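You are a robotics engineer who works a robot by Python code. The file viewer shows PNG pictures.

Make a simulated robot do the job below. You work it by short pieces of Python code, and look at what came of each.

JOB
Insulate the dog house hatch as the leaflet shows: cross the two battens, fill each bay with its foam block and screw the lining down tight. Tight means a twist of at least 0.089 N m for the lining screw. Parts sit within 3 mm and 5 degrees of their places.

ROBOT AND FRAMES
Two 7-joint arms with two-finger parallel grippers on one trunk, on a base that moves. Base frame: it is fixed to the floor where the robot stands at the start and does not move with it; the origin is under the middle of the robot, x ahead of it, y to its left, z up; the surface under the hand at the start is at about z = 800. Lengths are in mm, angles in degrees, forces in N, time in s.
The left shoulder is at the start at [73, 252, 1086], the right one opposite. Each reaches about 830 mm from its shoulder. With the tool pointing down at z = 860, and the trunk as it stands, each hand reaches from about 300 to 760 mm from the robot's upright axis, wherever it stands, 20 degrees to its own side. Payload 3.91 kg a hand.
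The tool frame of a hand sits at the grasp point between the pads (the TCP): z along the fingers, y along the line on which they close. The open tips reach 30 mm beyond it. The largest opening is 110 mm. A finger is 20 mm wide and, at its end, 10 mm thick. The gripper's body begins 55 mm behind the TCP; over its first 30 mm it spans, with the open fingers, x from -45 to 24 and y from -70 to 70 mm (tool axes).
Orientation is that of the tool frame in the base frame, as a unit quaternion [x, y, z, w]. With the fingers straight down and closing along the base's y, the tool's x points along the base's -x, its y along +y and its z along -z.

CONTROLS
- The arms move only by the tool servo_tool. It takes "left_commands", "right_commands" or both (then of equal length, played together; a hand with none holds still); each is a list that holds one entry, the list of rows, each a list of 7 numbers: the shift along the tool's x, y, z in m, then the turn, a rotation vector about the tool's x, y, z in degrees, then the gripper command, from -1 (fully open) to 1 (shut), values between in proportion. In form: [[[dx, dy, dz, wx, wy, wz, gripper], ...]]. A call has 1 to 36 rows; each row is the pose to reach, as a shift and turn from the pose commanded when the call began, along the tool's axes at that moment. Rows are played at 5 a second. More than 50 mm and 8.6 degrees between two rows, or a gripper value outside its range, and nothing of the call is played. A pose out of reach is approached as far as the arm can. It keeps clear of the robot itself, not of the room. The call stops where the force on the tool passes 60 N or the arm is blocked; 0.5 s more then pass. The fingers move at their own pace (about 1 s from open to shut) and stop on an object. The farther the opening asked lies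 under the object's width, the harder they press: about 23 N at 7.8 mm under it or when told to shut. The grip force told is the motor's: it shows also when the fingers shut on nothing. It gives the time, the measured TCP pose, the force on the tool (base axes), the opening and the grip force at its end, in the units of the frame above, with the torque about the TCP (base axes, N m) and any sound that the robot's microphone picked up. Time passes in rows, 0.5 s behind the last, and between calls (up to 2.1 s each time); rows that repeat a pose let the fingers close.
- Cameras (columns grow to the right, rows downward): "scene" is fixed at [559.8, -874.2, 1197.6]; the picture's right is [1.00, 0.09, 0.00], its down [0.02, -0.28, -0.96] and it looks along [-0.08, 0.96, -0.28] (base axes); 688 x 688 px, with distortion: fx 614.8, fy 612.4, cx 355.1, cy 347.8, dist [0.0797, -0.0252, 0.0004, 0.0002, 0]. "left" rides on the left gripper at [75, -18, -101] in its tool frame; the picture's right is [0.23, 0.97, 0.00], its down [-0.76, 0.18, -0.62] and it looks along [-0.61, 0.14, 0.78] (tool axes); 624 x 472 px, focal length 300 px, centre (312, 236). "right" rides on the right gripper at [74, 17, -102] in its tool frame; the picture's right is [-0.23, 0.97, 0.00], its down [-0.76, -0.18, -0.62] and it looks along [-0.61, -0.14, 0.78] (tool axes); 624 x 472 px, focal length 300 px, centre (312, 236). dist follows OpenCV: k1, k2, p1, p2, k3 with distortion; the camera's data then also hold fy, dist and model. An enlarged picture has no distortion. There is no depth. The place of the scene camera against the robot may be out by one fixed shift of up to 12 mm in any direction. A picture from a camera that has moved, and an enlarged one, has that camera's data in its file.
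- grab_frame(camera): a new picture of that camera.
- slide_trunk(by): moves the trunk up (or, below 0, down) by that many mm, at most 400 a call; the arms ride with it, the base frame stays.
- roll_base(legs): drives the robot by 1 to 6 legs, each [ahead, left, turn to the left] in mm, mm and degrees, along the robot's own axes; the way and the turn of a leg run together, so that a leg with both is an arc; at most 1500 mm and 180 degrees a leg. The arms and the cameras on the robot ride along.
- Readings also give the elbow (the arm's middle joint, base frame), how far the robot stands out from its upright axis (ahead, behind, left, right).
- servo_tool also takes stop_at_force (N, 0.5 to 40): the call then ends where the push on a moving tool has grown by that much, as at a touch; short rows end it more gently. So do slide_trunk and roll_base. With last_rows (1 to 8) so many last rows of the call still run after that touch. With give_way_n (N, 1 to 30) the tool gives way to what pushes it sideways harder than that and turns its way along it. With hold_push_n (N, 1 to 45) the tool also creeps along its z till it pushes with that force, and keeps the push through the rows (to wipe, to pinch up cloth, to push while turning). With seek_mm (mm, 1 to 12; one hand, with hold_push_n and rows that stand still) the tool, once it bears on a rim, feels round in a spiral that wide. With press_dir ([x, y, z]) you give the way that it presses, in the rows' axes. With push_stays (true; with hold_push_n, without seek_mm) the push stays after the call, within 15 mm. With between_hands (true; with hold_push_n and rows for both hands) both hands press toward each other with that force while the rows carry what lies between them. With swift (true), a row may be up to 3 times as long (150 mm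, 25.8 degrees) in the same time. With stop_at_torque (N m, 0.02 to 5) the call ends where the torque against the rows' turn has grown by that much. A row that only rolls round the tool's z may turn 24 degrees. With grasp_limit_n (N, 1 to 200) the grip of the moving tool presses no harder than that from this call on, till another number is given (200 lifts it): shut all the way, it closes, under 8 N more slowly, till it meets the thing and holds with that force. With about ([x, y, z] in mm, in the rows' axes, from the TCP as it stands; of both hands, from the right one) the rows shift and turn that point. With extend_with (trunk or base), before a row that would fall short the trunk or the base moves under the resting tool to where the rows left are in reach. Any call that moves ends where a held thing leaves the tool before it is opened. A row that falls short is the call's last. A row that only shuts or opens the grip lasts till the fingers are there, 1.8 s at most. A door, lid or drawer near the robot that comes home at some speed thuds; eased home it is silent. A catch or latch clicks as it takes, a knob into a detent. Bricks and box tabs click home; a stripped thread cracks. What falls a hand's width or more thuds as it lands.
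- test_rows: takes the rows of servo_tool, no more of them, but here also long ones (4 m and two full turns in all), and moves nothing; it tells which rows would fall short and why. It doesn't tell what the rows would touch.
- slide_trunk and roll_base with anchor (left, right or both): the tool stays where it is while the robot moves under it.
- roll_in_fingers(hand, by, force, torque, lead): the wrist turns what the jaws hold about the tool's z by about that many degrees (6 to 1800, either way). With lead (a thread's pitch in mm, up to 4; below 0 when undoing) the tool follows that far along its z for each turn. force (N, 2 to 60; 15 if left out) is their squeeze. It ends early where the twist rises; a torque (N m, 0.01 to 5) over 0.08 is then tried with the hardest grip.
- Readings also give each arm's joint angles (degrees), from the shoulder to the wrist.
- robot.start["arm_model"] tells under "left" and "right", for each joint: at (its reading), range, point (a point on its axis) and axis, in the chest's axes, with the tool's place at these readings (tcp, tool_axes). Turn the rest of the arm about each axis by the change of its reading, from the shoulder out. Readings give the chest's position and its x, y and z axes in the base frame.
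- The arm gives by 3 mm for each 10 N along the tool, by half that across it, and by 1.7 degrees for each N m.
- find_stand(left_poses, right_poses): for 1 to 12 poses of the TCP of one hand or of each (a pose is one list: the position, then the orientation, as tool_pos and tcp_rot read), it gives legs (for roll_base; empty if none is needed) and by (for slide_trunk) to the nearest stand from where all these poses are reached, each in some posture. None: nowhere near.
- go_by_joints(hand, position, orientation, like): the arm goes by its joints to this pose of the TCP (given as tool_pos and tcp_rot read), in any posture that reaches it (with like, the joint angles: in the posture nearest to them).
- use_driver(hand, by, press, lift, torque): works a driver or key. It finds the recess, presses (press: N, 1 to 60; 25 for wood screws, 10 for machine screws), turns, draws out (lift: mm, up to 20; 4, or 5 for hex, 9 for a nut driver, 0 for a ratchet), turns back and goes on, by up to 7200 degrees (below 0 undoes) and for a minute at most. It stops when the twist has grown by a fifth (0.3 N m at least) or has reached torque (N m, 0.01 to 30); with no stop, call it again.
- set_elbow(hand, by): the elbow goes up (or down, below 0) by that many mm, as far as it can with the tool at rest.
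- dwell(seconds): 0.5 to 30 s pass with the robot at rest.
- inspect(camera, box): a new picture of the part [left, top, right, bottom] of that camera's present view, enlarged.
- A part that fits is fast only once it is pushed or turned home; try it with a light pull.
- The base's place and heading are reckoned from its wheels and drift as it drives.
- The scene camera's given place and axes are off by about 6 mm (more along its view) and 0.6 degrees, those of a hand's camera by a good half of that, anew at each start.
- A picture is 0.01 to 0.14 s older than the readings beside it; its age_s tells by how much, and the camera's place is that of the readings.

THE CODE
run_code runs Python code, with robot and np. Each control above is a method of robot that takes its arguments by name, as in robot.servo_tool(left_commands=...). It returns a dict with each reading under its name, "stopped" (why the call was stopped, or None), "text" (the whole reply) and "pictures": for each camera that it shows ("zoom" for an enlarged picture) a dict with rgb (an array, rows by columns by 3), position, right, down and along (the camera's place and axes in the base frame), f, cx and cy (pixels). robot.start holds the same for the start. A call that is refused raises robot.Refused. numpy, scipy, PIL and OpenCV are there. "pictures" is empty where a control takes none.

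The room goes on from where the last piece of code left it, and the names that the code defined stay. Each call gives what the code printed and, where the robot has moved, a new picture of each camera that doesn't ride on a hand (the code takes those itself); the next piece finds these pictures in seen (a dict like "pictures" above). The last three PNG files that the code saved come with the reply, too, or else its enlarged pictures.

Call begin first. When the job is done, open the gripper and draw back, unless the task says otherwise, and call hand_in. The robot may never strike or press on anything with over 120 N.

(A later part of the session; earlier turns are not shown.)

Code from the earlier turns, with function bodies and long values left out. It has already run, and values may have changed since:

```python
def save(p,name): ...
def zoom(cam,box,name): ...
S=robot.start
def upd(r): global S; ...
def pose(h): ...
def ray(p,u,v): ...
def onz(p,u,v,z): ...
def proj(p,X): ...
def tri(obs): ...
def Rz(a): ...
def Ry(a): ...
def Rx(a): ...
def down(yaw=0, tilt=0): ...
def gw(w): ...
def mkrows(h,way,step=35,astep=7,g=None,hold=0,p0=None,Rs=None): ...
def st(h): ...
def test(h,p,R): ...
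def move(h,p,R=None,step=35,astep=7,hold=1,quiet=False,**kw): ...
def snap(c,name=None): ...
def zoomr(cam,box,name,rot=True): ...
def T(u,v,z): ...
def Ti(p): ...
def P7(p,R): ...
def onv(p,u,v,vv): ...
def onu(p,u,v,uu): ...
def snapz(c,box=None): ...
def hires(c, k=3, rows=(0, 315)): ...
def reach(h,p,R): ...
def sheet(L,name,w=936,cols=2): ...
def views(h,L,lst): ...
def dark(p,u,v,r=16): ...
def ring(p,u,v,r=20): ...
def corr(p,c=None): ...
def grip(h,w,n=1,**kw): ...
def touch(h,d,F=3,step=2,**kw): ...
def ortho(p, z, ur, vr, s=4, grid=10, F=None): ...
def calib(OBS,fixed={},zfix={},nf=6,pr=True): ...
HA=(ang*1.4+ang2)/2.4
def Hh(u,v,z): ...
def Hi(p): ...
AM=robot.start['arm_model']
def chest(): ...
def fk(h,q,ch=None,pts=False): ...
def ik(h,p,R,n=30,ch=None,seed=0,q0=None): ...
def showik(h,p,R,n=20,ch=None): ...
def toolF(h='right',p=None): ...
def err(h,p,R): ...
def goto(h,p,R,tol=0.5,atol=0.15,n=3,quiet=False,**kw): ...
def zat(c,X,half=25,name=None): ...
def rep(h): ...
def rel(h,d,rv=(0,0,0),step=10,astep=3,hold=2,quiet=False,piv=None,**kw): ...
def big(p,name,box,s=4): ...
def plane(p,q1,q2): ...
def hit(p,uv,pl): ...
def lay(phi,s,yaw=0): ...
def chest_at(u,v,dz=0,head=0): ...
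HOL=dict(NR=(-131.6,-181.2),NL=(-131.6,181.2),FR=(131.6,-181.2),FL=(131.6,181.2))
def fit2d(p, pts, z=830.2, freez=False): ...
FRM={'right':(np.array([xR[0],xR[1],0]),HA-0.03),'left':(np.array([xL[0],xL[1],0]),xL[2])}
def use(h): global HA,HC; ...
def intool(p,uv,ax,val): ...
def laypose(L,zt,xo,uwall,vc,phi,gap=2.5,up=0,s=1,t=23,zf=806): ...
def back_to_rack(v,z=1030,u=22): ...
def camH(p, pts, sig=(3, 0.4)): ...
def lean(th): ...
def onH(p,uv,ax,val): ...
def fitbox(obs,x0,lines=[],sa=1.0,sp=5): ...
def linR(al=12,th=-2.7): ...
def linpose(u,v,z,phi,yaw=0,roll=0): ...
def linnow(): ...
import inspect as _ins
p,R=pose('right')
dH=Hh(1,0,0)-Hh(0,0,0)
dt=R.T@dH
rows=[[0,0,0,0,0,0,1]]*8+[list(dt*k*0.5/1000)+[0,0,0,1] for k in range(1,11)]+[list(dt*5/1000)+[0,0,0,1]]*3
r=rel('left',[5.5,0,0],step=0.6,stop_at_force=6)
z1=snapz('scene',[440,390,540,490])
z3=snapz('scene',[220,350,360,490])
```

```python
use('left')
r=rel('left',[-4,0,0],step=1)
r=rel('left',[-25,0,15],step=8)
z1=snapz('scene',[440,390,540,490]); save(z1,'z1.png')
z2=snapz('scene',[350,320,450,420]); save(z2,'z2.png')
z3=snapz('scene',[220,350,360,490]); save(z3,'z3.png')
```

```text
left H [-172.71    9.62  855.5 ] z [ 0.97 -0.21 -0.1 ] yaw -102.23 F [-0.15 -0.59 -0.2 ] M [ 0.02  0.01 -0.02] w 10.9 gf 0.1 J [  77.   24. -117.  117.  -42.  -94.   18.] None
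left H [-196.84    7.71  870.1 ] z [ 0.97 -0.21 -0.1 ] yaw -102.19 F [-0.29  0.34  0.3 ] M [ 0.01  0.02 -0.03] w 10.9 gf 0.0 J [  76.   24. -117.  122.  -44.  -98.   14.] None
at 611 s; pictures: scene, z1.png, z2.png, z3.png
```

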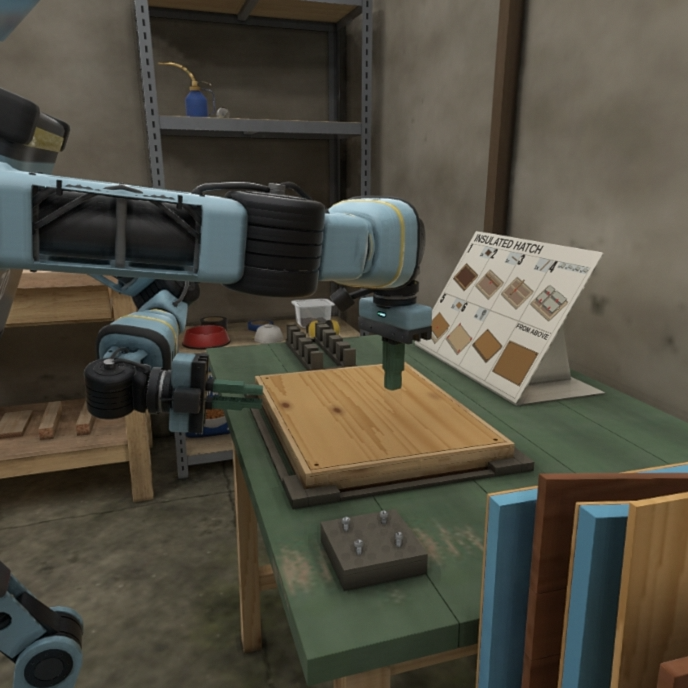

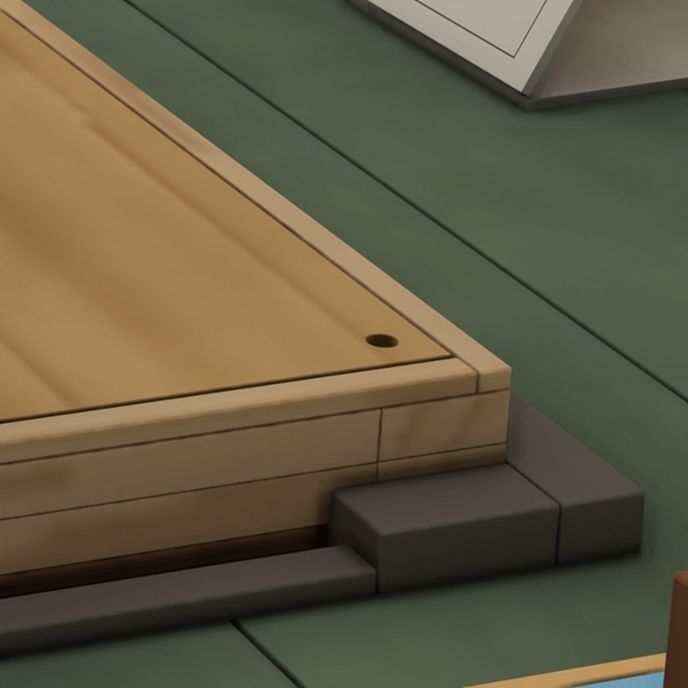

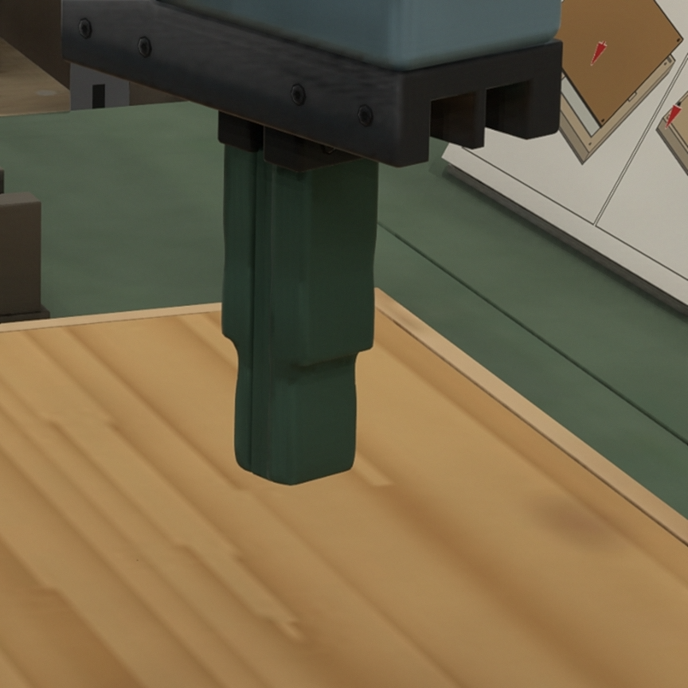

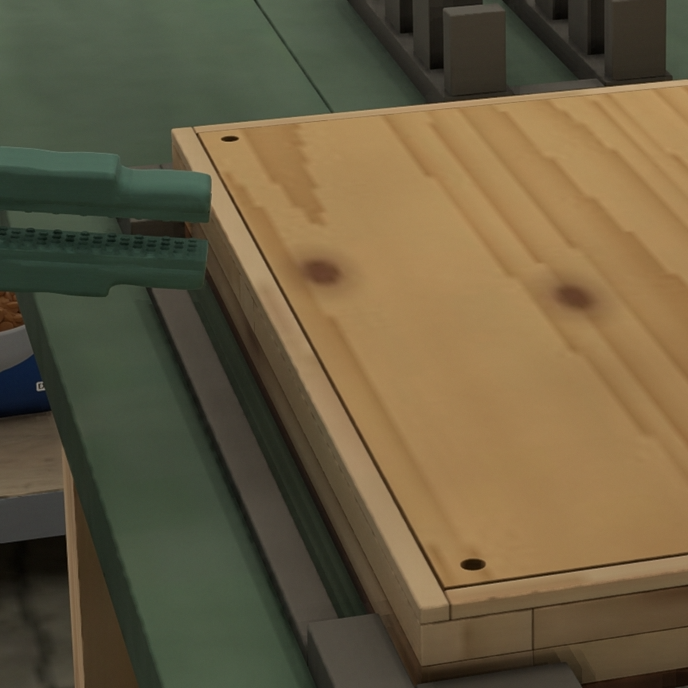

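```python
use('right')
move('right',Hh(0,-30,880),down(HA+20),quiet=True)
r=rel('right',[0,0,-20],step=2,stop_at_force=4)
r=robot.servo_tool(right_commands=[[[0,0,0,0,0,0,1]]*8],hold_push_n=12); upd(r); rep('right'); print([ (k,v) for k,v in r.items() if 'sound' in k])
r=rel('right',[0,0,60],step=20)
move('right',Hh(-60,-220,1000),down(HA+20))
use('left')
r=rel('left',[0,40,130],step=30)
print(S.keys() if hasattr(S,'keys') else type(S))
```

```text
>> ["stopped in row 10 (right hand): the force on the tool changed by as much as was asked; the commanded pose now lies on the row's line, as far along as the tool got"]
right H [ -0.71 -31.55 864.1 ] z [-0. -0. -1.] yaw 20.02 F [-0.7 -0.9 -0.1] M [-0.02 -0.    0.01] w 0.0 gf 16.9 J [ 101.    0.  -92.   52.  -98.   81. -146.] stopped in row 10 (right hand): the force on the tool changed by as much as was asked; the commanded pose now lies on the row's line, as far along as the tool got
right H [ -0.71 -31.55 864.1 ] z [ 0.  0. -1.] yaw 20.02 F [-0.82  0.13 11.3 ] M [-0.02  0.09 -0.01] w 0.0 gf 17.2 J [ 101.    0.  -92.   52.  -98.   81. -146.] None
[]
right H [  0.03 -30.56 919.7 ] z [ 0. -0. -1.] yaw 20.02 F [ 1.51 -0.53  0.  ] M [-0.03  0.04  0.03] w 0.0 gf 17.3 J [ 106.    2.  -90.   56.  -96.   86. -144.] None
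right pos [ 542.4 -166.2 1001.3] z [ 0.  0. -1.] y [-0.68  0.73  0.  ] F [-0.1, -0.1, -0.9] M [0.01, 0.0, 0.02] w 0.0 gf 17.0 J [111.5, 37.9, -85.8, 95.9, -90.6, 93.5, -141.2] stop None
  >> ['left hand out of reach, approached as far as the arm can: row 5 (row 5: joint 4 at its end (1 is at the shoulder); short by 4.0 mm and 0.0 degrees)']
left H [-196.16   48.09  997.2 ] z [ 0.97 -0.21 -0.11] yaw -102.23 F [ 0.08  0.18 -0.8 ] M [ 0.03  0.02 -0.02] w 10.9 gf 0.1 J [  88.   33. -110.  144.  -33. -103.    4.] None
dict_keys(['stopped', 'text', 't', 'left_tool_pos', 'left_tcp_rot', 'left_wrist_force', 'left_moment', 'left_width', 'left_finger_force', 'left_joint angles', 'left_elbow', 'left hand out of reach, approached as far as the arm can', 'right_tool_pos', 'right_tcp_rot', 'right_wrist_force', 'right_moment', 'right_width', 'right_finger_force', 'right_joint angles', 'right_elbow', "left joints allow a turn about the tool's z of", 'trunk travel left (down, up)', 'robot x, y, heading', 'stands out', 'chest position', 'chest axes', 'pictures'])
at 621 s; pictures: scene
```

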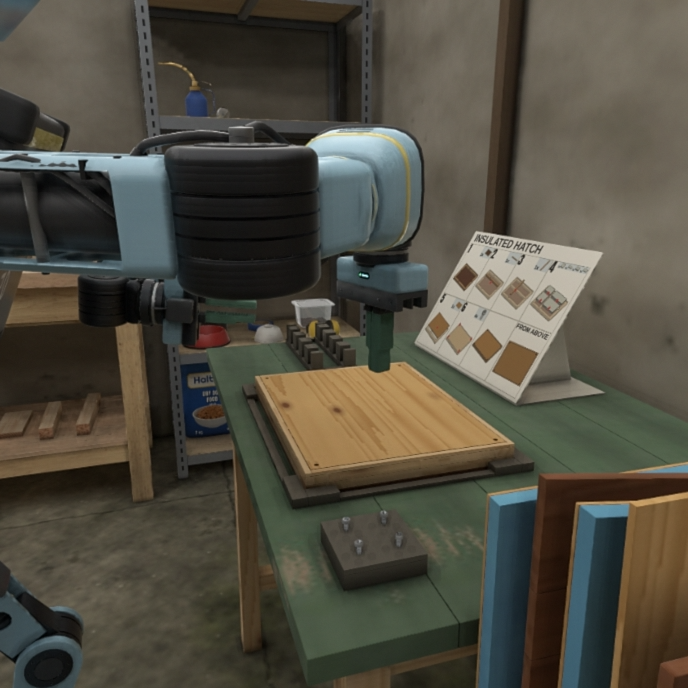

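```python
use('left')
p,R=pose('left')
print(reach('left',Hh(-120,170,1030),R))
move('left',Hh(-120,170,1030),R)
print(reach('left',Hh(-120,230,1030),down(HA-20)))
```

```text
(False, 'left hand would fall short: row 1, 2, 3 (row 1: joint 4 at its end (1 is at the shoulder); short by 44.0 mm and 0.0 degrees; another posture of the arm reaches the last pose; with extend_with the robot looks for a place from which the rows are in reach)')
left pos [315.3  36.3 996.1] z [ 0.97  0.2  -0.1 ] y [0.1  0.04 0.99] F [-0.3, -0.3, 0.7] M [0.03, 0.03, 0.01] w 10.9 gf 0.1 J [88.0, 34.9, -109.5, 143.8, -32.6, -100.7, 4.3] stop None
(False, 'left hand would fall short: row 1, 2, 3, 4, 5, 6, 7, 8, 9, 10, 11 (row 1: joint 4 at its end (1 is at the shoulder); short by 11.0 mm and 6.0 degrees; another posture of the arm reaches the last pose; with extend_with the robot looks for a place from which the rows are in reach)')
at 622 s; pictures: scene
```

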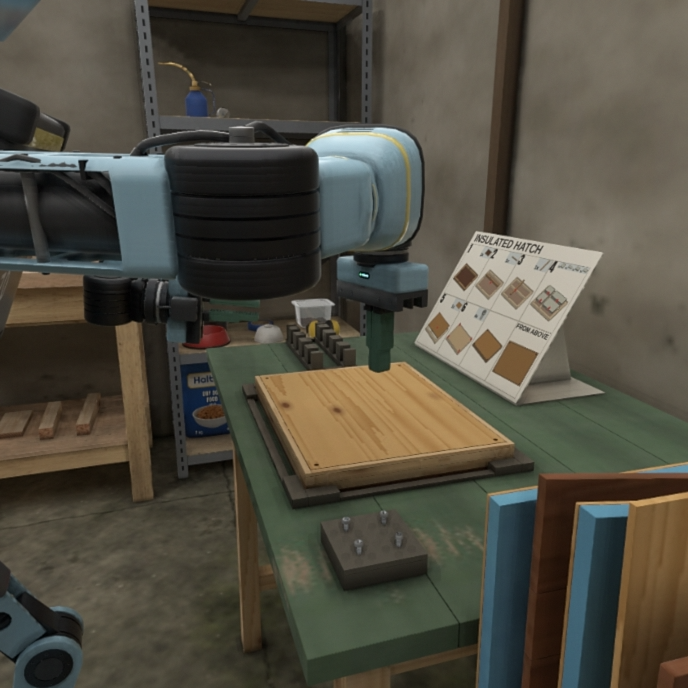

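```python
use('left')
p,R=pose('left')
ok,t=reach('left',Hh(-50,80,1000),R); print(ok,t)
if ok:
    move('left',Hh(-50,80,1000),R)
    ok,t=reach('left',Hh(-80,200,1020),down(HA-20)); print(ok,t)
    if ok: move('left',Hh(-80,200,1020),down(HA-20))
rep('left')
```

```text
True every row is in reach
left pos [435.3 116.9 998.8] z [ 0.97  0.2  -0.1 ] y [0.09 0.04 0.99] F [0.5, 0.2, 0.8] M [0.01, 0.03, -0.01] w 10.9 gf 0.0 J [96.3, 41.3, -102.8, 124.3, -21.2, -74.0, 11.7] stop None
True every row is in reach
left pos [ 354.   213.6 1020.4] z [ 0. -0. -1.] y [-0.07  1.   -0.  ] F [-0.2, 0.6, -1.1] M [-0.01, 0.01, 0.0] w 10.9 gf 0.2 J [102.7, 44.5, -70.5, 101.6, 85.5, -103.3, 35.5] stop None
left H [ -83.12  200.72 1020.4 ] z [ 0. -0. -1.] yaw -20.06 F [ 0.06  0.63 -1.1 ] M [-0.01  0.01  0.  ] w 10.9 gf 0.2 J [ 103.   44.  -70.  102.   86. -103.   36.] None
at 627 s; pictures: scene
```

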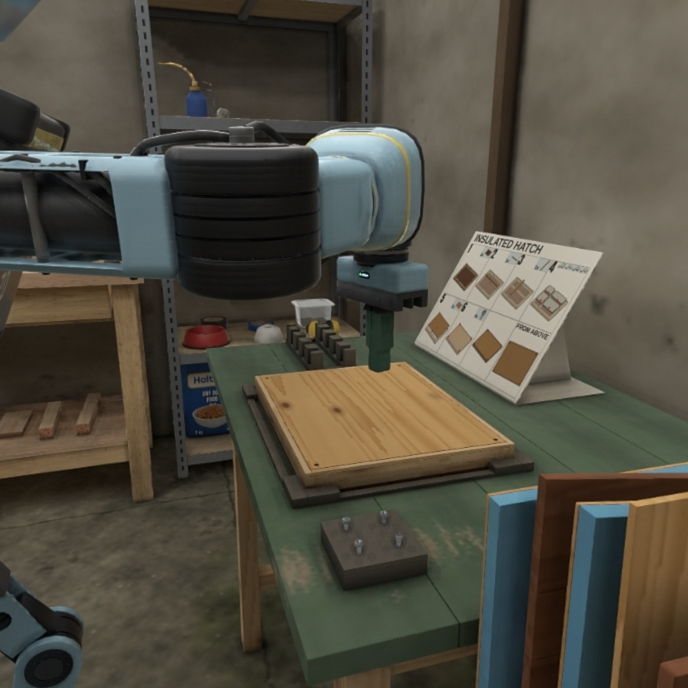

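```python
z1=snapz('scene',[410,220,610,420]); save(z1,'z1.png')
z2=snapz('scene',[415,290,515,390]); save(z2,'z2.png')
z3=snapz('scene',[320,490,430,600]); save(z3,'z3.png')
```

```text
at 627 s; pictures: z1.png, z2.png, z3.png
```

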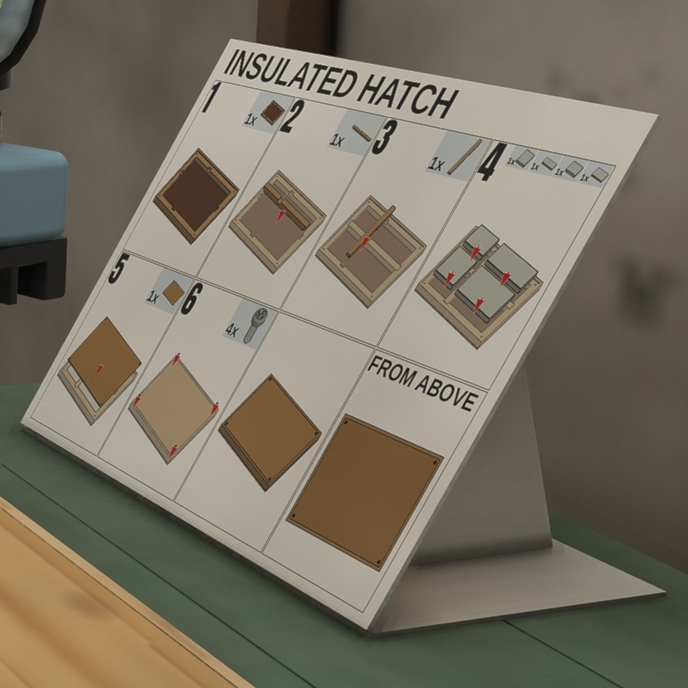

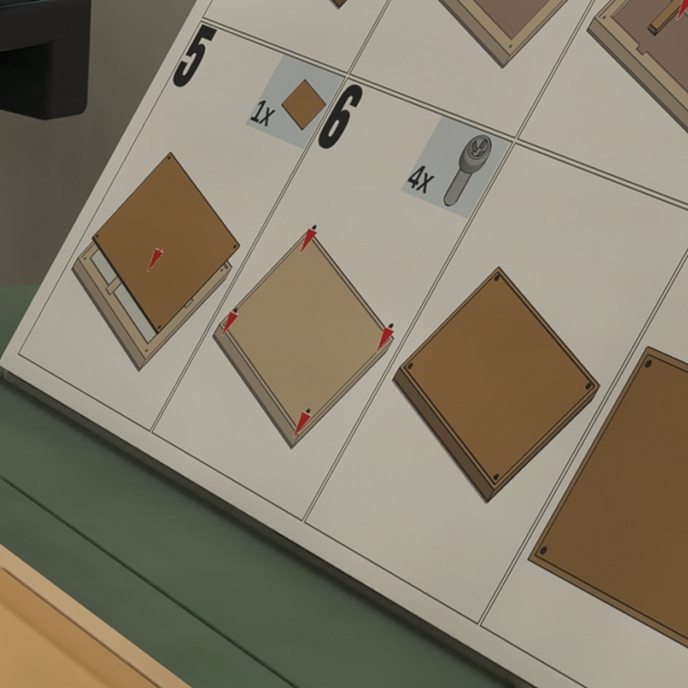

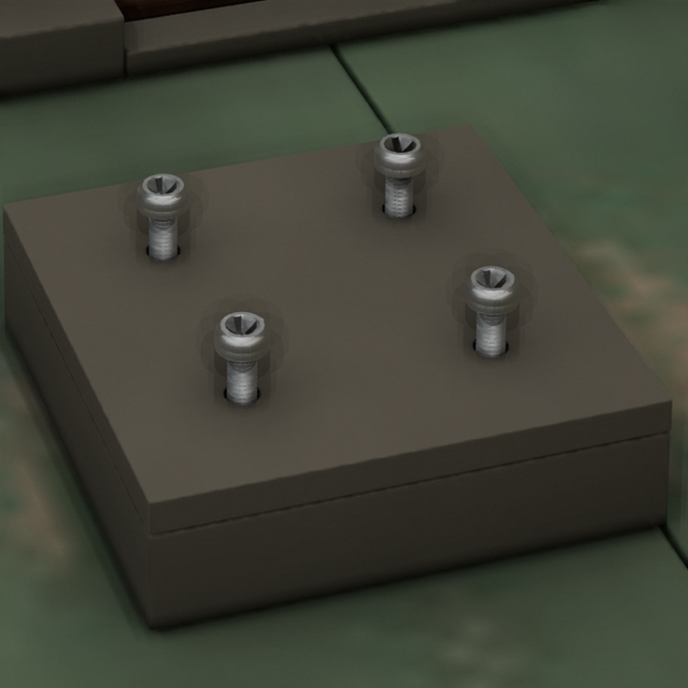

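```python
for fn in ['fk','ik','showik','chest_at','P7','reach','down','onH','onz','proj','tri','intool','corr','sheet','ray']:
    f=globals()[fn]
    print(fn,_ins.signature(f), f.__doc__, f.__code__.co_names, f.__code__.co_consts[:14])
use('right')
print(HOL)
for k,a in enumerate(robot.start['arm_model']['right']['joints'] if 'joints' in robot.start['arm_model']['right'] else []): print(k,a['range'])
print(robot.start['arm_model']['right'].keys() if hasattr(robot.start['arm_model']['right'],'keys') else '')
poses=[P7(Hh(u,v,z),down(HA+yw)) for (u,v,z,yw) in [(-132,-363,865,0),(-88,-319,900,0),(-132,-181,865,0),(-132,-181,900,0),(132,-181,865,0),(-132,181,865,30),(132,181,865,20),(132,181,910,20)]]
print(robot.find_stand(right_poses=poses)['text'])
```

```text
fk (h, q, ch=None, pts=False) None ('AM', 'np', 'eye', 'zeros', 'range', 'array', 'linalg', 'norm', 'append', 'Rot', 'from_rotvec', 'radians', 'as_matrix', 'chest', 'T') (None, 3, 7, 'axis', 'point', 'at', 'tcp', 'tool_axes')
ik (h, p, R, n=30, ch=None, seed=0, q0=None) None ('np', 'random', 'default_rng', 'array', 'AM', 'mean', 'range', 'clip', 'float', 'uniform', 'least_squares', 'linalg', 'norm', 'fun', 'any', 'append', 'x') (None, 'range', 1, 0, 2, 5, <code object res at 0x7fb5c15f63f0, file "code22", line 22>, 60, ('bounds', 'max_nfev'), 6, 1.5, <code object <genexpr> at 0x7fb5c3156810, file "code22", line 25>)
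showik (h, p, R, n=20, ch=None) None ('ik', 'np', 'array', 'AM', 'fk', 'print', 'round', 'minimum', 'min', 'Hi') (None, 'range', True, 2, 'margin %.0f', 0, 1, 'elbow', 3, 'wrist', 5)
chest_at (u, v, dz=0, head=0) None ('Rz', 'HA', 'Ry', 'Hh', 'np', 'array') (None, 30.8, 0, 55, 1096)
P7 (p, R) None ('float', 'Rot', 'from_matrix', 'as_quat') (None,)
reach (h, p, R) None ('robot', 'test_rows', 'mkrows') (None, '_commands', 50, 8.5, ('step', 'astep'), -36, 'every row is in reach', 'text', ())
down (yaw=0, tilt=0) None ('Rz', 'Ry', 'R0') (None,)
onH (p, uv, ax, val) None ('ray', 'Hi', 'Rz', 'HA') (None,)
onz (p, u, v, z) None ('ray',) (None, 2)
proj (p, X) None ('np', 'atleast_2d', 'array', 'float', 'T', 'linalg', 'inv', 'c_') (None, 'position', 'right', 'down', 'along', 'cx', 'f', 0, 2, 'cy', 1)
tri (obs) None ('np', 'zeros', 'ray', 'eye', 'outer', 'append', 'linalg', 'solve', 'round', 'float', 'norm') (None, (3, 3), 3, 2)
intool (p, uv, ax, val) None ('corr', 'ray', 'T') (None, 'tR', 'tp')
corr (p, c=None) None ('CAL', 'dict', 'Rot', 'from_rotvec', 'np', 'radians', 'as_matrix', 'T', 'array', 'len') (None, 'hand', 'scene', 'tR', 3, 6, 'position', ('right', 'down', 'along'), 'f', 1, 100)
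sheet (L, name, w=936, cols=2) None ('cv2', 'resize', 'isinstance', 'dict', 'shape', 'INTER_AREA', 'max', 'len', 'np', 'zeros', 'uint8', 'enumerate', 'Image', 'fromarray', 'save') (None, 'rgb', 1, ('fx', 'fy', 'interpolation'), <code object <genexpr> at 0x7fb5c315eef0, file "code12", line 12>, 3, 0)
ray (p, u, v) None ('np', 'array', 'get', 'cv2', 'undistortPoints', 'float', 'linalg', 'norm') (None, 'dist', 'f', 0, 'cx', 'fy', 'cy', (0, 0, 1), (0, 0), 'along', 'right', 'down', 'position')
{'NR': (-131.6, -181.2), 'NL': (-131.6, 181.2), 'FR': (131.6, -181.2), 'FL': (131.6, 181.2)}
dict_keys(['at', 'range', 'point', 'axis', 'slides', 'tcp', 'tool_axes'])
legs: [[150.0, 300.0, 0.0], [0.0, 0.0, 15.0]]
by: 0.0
at 627 s; pictures: scene
```

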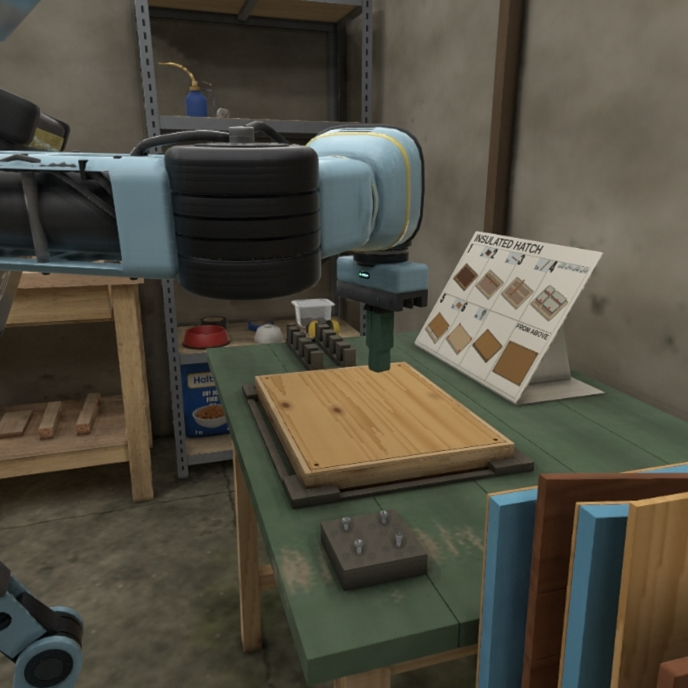

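```python
c=chest(); print(c); print(chest_at(-450,150)); print(AM['right']['range'])
def chest_shift(a,l,t=0):
    x,y,hd=S['robot x, y, heading']; c=chest()
    o=np.array([x,y,0.]); o2=o+Rz(hd)@np.array([a,l,0.])
    ip=0 if np.shape(c[0])==(3,) else 1
    P=c[ip]; Rm=c[1-ip]
    P2=o2+Rz(t)@(P-o); R2=Rz(t)@Rm
    return (P2,R2) if ip==0 else (R2,P2)
q0=np.array(S['right_joint angles'])
for st in [(150,200,0),(150,250,0),(150,200,10)]:
    ch=chest_shift(*st); print('stand',st)
    for nm,(u,v,z,yw) in dict(s1=(-132,-363,865,-45),s2=(-88,-319,865,-45),NR=(-132,-181,865,-45),FR=(132,-181,865,0),NL=(-132,181,865,0),FL=(132,181,865,0),FLh=(132,181,1000,0),NLh=(-132,181,1000,0),NRh=(-132,-181,1000,-45)).items():
        sol=ik('right',Hh(u,v,z),down(HA+yw),n=1,ch=ch,q0=q0)
        if sol:
            q=sol[0]; o=fk('right',q,ch,True)
            print(' ',nm,np.round(q),'elbow',np.round(Hi(o[2][3])))
        else: print(' ',nm,None)
```

```text
(array([  20.9, -188.8, 1184.3]), array([[ 0.84, -0.4 ,  0.35],
       [ 0.37,  0.92,  0.16],
       [-0.39, -0.  ,  0.92]]))
(array([  90.37,   45.71, 1096.  ]), array([[ 0.79, -0.39,  0.47],
       [ 0.33,  0.92,  0.2 ],
       [-0.51,  0.  ,  0.86]]))
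[[-66.0, 170.0], [-23.0, 147.0], [-147.0, 147.0], [2.0, 144.0], [-164.0, 164.0], [-115.0, 115.0], [-172.0, 172.0]]
stand (150, 200, 0)
  s1 [  58.  102.  -66.  116.  -95.   59. -116.] elbow [-389. -420. 1217.]
  s2 [  40.   93.  -41.  116.  -99.   67. -108.] elbow [-352. -421. 1178.]
  NR [  68.   83.  -71.  137. -112.   77.  -78.] elbow [-318. -414. 1135.]
  FR [ 102.   48.  -94.   78.  -95.   77. -148.] elbow [-137. -312. 1129.]
  NL [ 106.    9. -106.  117. -104.   78.  -69.] elbow [ -51. -108. 1128.]
  FL [ 103.    1.  -98.   57.  -94.   78. -122.] elbow [ -53.  -58. 1119.]
  FLh [ 119.    3.  -98.   62.  -81.   86. -120.] elbow [ -48.  -69. 1206.]
  NLh [125.  10. -97. 121. -83.  80. -69.] elbow [ -54. -113. 1241.]
  NRh [ 93.  87. -67. 142. -88.  93. -79.] elbow [-329. -418. 1173.]
stand (150, 250, 0)
  s1 [  59.  102.  -68.  108.  -89.   58. -127.] elbow [-393. -370. 1219.]
  s2 [  52.   95.  -55.  108.  -94.   65. -118.] elbow [-362. -372. 1187.]
  NR [  18.   91.  -21.  133. -108.   71.  -88.] elbow [-349. -371. 1166.]
  FR [ 101.   52.  -93.   74.  -94.   77. -156.] elbow [-152. -277. 1128.]
  NL [ 106.   18. -107.  124. -107.   78.  -70.] elbow [ -59. -110. 1127.]
  FL [ 104.    9.  -98.   65.  -94.   78. -122.] elbow [ -52.  -57. 1123.]
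  FLh [ 119.   11.  -98.   70.  -81.   85. -121.] elbow [ -50.  -67. 1210.]
  NLh [124.  20. -98. 129. -84.  80. -71.] elbow [ -62. -116. 1238.]
  NRh [ 65.  97. -42. 138. -86.  86. -91.] elbow [-375. -371. 1208.]
stand (150, 200, 10)
  s1 [  60.  116.  -82.  119.  -90.   44. -119.] elbow [-346. -393. 1275.]
  s2 [  61.  109.  -75.  120.  -95.   53. -108.] elbow [-318. -401. 1243.]
  NR [  49.  101.  -63.  143. -114.   61.  -73.] elbow [-278. -401. 1215.]
  FR [  96.   66.  -89.   90.  -97.   76. -144.] elbow [-128. -330. 1131.]
  NL [ 105.   19. -107.  125. -107.   78.  -60.] elbow [  -8.  -92. 1127.]
  FL [ 105.   18.  -99.   74.  -94.   77. -112.] elbow [  -8.  -85. 1126.]
  FLh [ 120.   19.  -99.   78.  -82.   85. -111.] elbow [  -6.  -94. 1213.]
  NLh [124.  20. -98. 129. -84.  80. -61.] elbow [ -10.  -99. 1238.]
  NRh None
at 627 s; pictures: none, as the robot has not moved
```

```python
p=robot.grab_frame(camera='scene')['pictures']['scene']
for nm,px in dict(benchleg=(142,499),shelf=(181,477),tableleg=(249,650)).items(): print(nm,Hi(onz(p,*px,0)))
use('left')
print(reach('left',Hh(-190,300,1030),down(HA-10)))
move('left',Hh(-190,300,1030),down(HA-10))
print(Hi(np.array(S['left_elbow'])),Hi(np.array(S['right_elbow'])),S['stands out'])
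```

```text
benchleg [-439.55 1350.84    0.  ]
shelf [-294.17 1481.41   -0.  ]
tableleg [-170.14  470.      0.  ]
(True, 'every row is in reach')
Traceback (most recent call last):
  File "code120", line 5, in <module>
    move('left',Hh(-190,300,1030),down(HA-10))
    ~~~~^^^^^^^^^^^^^^^^^^^^^^^^^^^^^^^^^^^^^^
  File "code4", line 35, in move
    if not quiet: st(h)
                  ~~^^^
TypeError: 'tuple' object is not callable
at 629 s; pictures: scene
```

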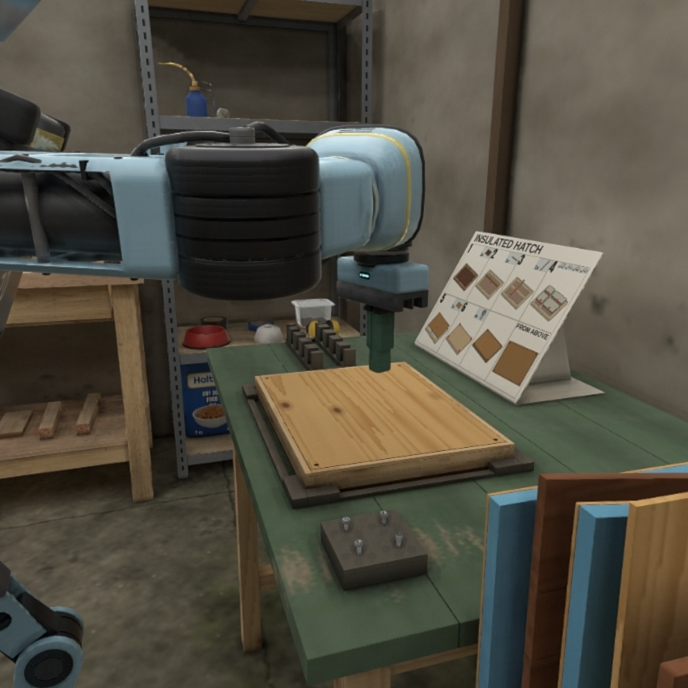

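```python
def st(h): rep(h)
rep('left')
print(Hi(np.array(S['left_elbow'])),Hi(np.array(S['right_elbow'])),S['stands out'])
r=robot.roll_base(legs=[[0,210,0],[130,0,0]]); upd(r); print(r['stopped'], r['robot x, y, heading'])
use('right'); rep('right'); rep('left')
x,y,hd=S['robot x, y, heading']; print(Hi(np.array([x,y,0])))
ph=hires('right'); save(ph,'r.png')
```

```text
left H [-190.72  297.9  1034.1 ] z [ 0.    0.01 -1.  ] yaw -9.83 F [ 0.19 -0.3  -1.2 ] M [-0.01  0.   -0.02] w 10.9 gf 0.0 J [  99.   70.  -64.  124.   92. -103.   44.] None
[-392.45  517.05 1153.6 ] [-251.64 -468.58 1173.4 ] [574.0, 280.0, 628.0, 502.0]
None [20.8, 44.6, 24.2]
right H [  65.95   -1.97 1000.6 ] z [ 0. -0. -1.] yaw 20.38 F [-0.41  0.82  1.1 ] M [-0.03 -0.02  0.02] w 0.0 gf 17.2 J [ 112.   38.  -86.   96.  -91.   94. -141.] None
left H [ -72.23  516.35 1034.1 ] z [ 0.    0.01 -1.  ] yaw -8.43 F [-0.29 -0.42 -0.7 ] M [ 0.01 -0.05 -0.03] w 10.9 gf 0.1 J [  99.   70.  -64.  124.   92. -103.   44.] None
[-459.57  175.93    0.  ]
at 633 s; pictures: scene, r.png
```

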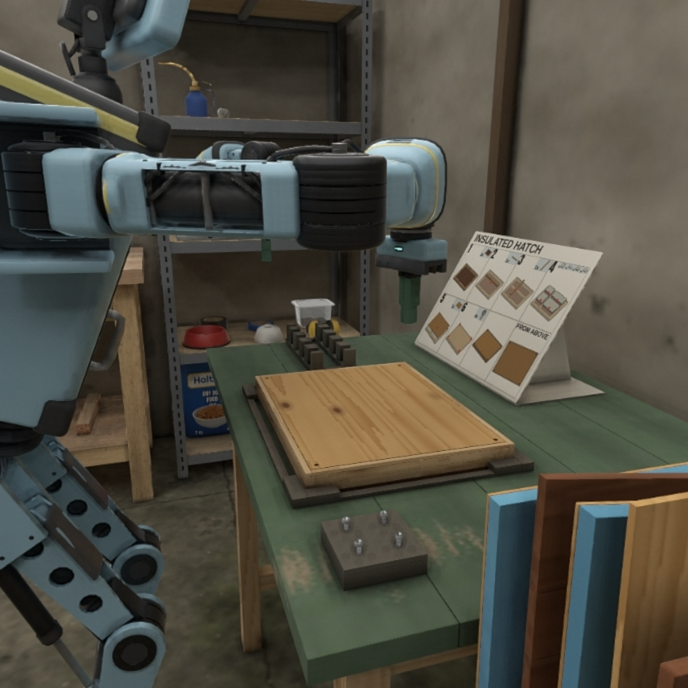

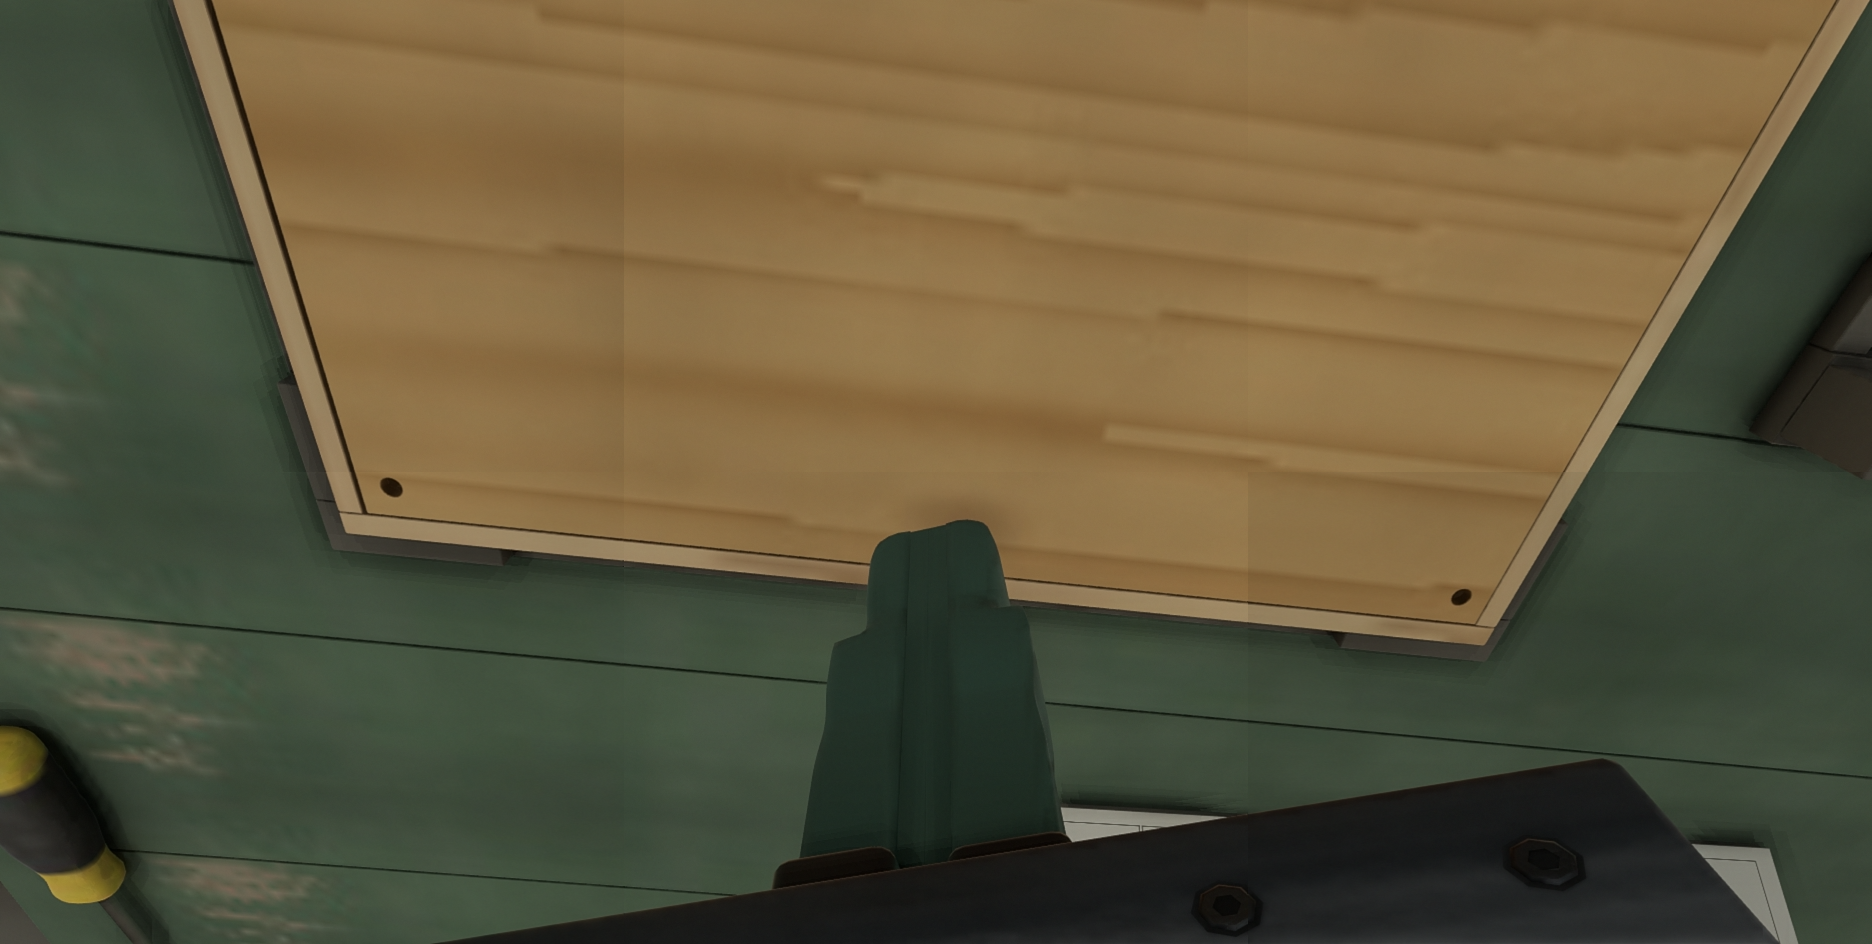

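```python
pc=corr(ph)
a=dark(ph,391,487); b=dark(ph,1461,597); print(a,b)
print(Hi(onz(pc,*a[:2],835.2)),Hi(onz(pc,*b[:2],835.2)))
def over(u,v,z,yaw,**kw):
    # put the right camera straight above (u,v)
    R=down(HA+yaw); p=Hh(u,v,z)-R@np.array([74,17,0.])
    return move('right',p,R,**kw)
grip('right',22)
over(131.6-4,-181.2,905,0)
p1=robot.grab_frame(camera='right')['pictures']['right']
print(proj(corr(p1,'right') if 'tR' in p1 else p1,Hh(131.6,-181.2,835.2)))
z=zat('right',Hh(131.6,-181.2,835.2),40,'z1.png')
```

```text
(np.float64(391.5064724919094), np.float64(487.34789644012943)) (np.float64(1461.2759336099584), np.float64(597.00622406639))
[ 134.11 -173.82  835.2 ] [131.06 189.65 835.2 ]
right H [  66.31   -1.9  1000.5 ] z [ 0. -0. -1.] yaw 20.38 F [-1.22  0.19  0.2 ] M [ 0.    0.   -0.02] w 22.0 gf 0.1 J [ 112.   38.  -86.   96.  -91.   94. -141.] None
right H [ 202.03 -199.3   905.4 ] z [-0.  0. -1.] yaw -0.06 F [-0.47 -0.34 -0.6 ] M [-0.03 -0.03  0.01] w 22.0 gf 0.0 J [ 104.   32.  -86.   40.  -94.   84. -171.] None
[[317.13   6.21]]
at 635 s; pictures: scene, z1.png
```

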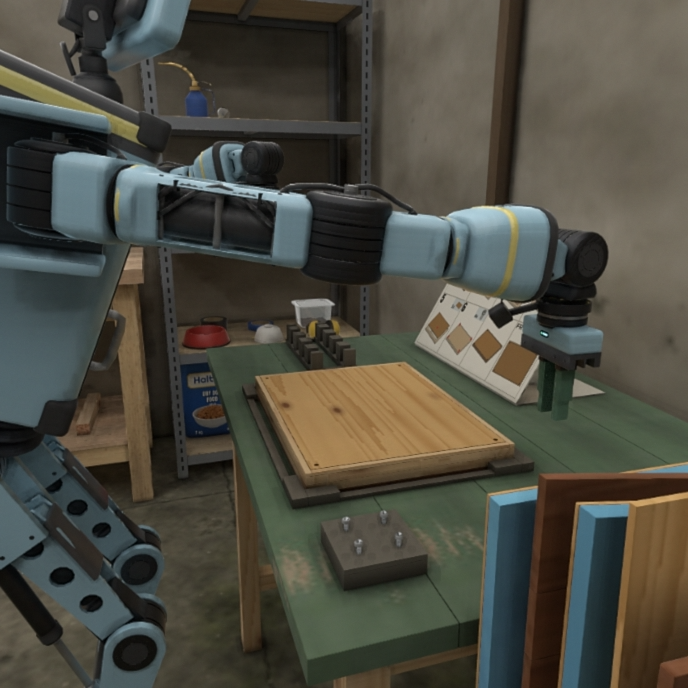

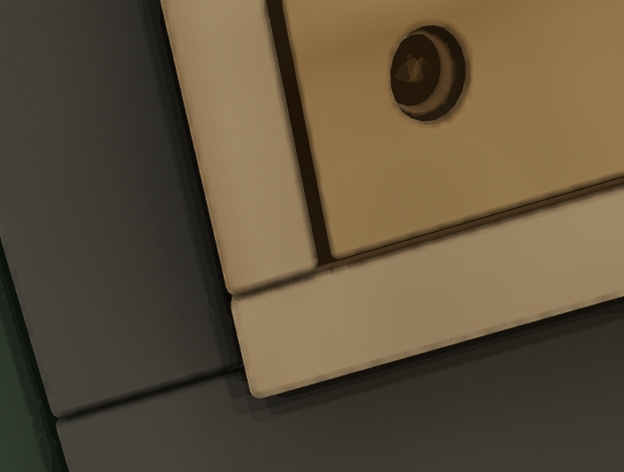

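```python
f=fit2d(ph,[(HOL['FR'],a),(HOL['FL'],b)],z=835.2); print(f)
FRM['right']=(np.array([f[0],f[1],0.]),f[2]); use('right')
print(Hi(onz(pc,*a[:2],835.2)),Hi(onz(pc,*b[:2],835.2)))
move('right',Hh(60,-220,930),down(HA-15))
print(reach('right',Hh(-110,-340,915),down(HA-45)))
move('right',Hh(-110,-340,915),down(HA-45))
print(Hi(np.array(S['right_elbow'])))
ps=hires('right'); save(ps,'r.png')
```

```text
centre H [0.78 6.7 ] dyaw 0.49 dz 0.00 res [ 1.31 -0.37 -1.4  -0.76]
[510.76  66.95  23.29   0.  ]
[ 131.78 -181.66  835.2 ] [131.84 181.83 835.2 ]
right H [  61.19 -220.93  929.2 ] z [ 0.01 -0.   -1.  ] yaw -15.02 F [-0.15 -0.59 -0.4 ] M [ 0.02  0.02 -0.01] w 22.0 gf 0.1 J [ 104.   62.  -88.   93.  -94.   85. -133.] None
(True, 'every row is in reach')
right H [-112.11 -339.8   916.4 ] z [ 0.  0. -1.] yaw -45.07 F [-0.62 -0.93 -0.5 ] M [ 0.01 -0.02 -0.01] w 22.0 gf 0.0 J [  96.   96.  -87.  115.  -94.   77. -115.] None
[-403.7  -412.24 1179.4 ]
at 639 s; pictures: scene, r.png
```

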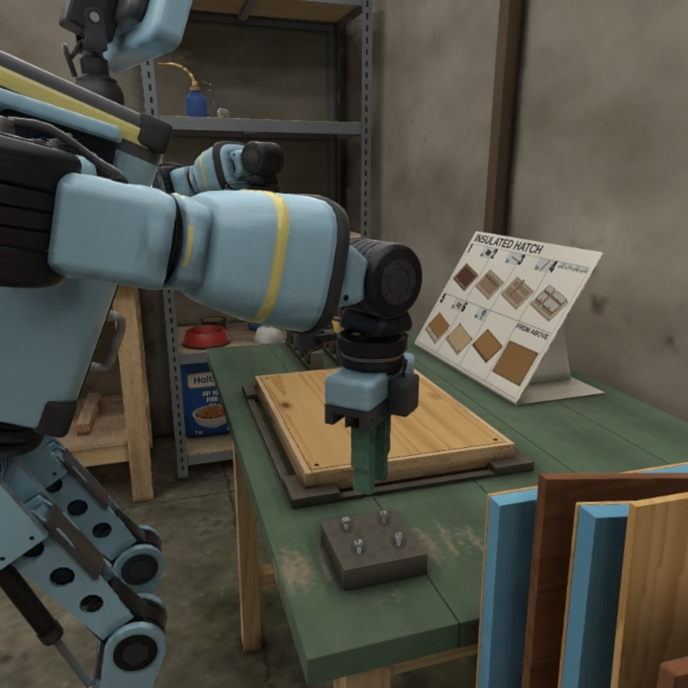

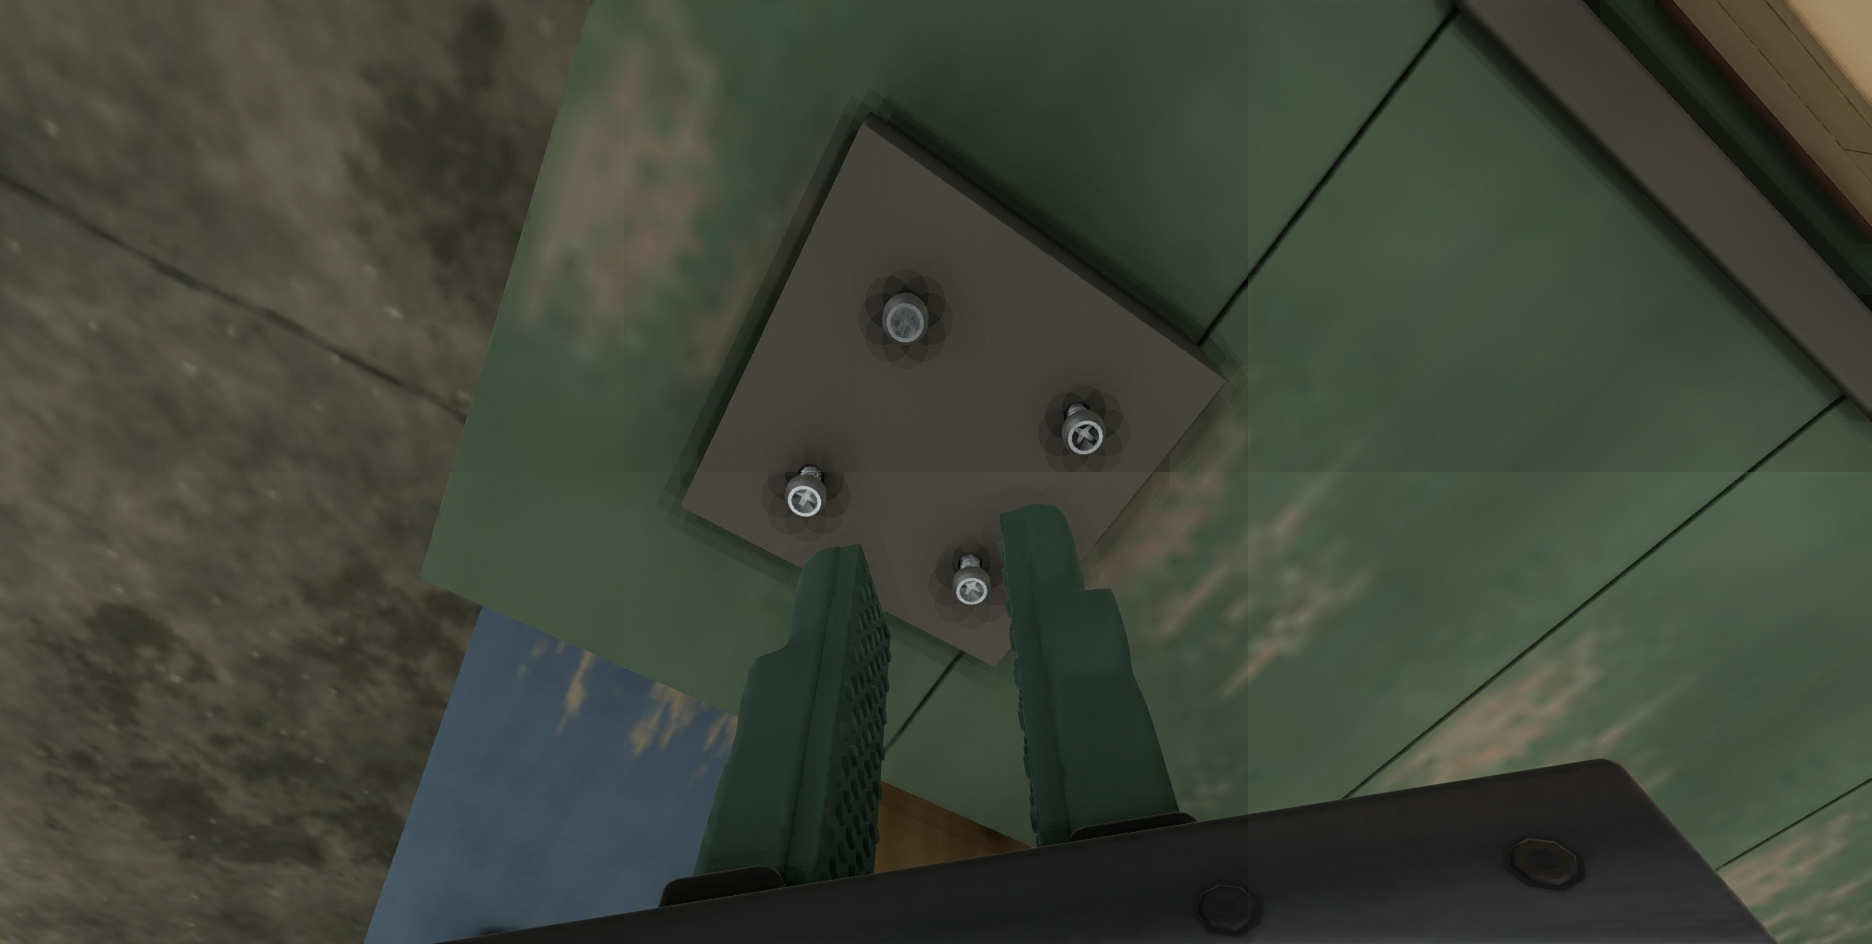

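```python
pc=corr(ps)
SC={}
for nm,px in dict(a=(905,322),b=(1085,437),c=(804,500),d=(971,590)).items():
    q_=ring(ps,*px,r=24); SC[nm]=Hi(onz(pc,q_[0],q_[1],839)); print(nm,q_,SC[nm])
cen=np.mean(list(SC.values()),0); print(cen,[np.linalg.norm(SC[i]-SC[j]) for i,j in ['ab','ac','bd','cd']])
grip('right',-1)
goto('right',Hh(cen[0],cen[1],868),down(HA-45))
r=rel('right',[0,0,-20],step=1.0,stop_at_force=2.5)
z3=snapz('scene',[320,490,430,600]); save(z3,'z3.png')
r=rel('right',[0,0,30],step=15)
```

```text
a (905.0119609832764, 322.62498474121094) [-131.05 -318.43  839.  ]
b (1085.4291763305664, 437.3910675048828) [ -87.13 -318.4   839.  ]
c (804.4651145935059, 501.188684463501) [-131.06 -362.44  839.  ]
d (971.6510906219482, 591.2409591674805) [ -87.22 -362.34  839.  ]
[-109.12 -340.4   839.  ] [np.float64(43.91979314793106), np.float64(44.015955807496994), np.float64(43.93221346250681), np.float64(43.84265041295916)]
right H [-112.28 -339.95  916.6 ] z [ 0.  0. -1.] yaw -45.07 F [-0.01  0.22 -0.2 ] M [-0.05 -0.01 -0.01] w 0.1 gf 18.4 J [  96.   96.  -87.  115.  -94.   77. -115.] None
right H [-108.03 -339.93  867.3 ] err [-1.09 -0.48  0.7 ] [ 0.29  0.22 -0.29] F [-0.3   0.57  0.2 ] M [ 0.01 -0.02  0.03] w 0.1 J [  91.   93.  -90.  112.  -98.   69. -114.] None
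  >> ["stopped in row 16 (right hand): the force on the tool changed by as much as was asked; the commanded pose now lies on the row's line, as far along as the tool got"]
right H [-108.78 -339.39  854.2 ] z [ 0.   -0.01 -1.  ] yaw -44.74 F [ 1.09 -0.25  0.1 ] M [-0.01  0.   -0.01] w 0.1 gf 17.6 J [  90.   92.  -91.  111.  -99.   67. -114.] stopped in row 16 (right hand): the force on the tool changed by as much as was asked; the commanded pose now lies on the row's line, as far along as the tool got
right H [-108.51 -338.52  884.4 ] z [-0. -0. -1.] yaw -44.85 F [-0.49 -0.12  0.8 ] M [0.01 0.03 0.03] w 0.1 gf 17.9 J [  92.   94.  -88.  113.  -96.   72. -114.] None
at 647 s; pictures: scene, z3.png
```

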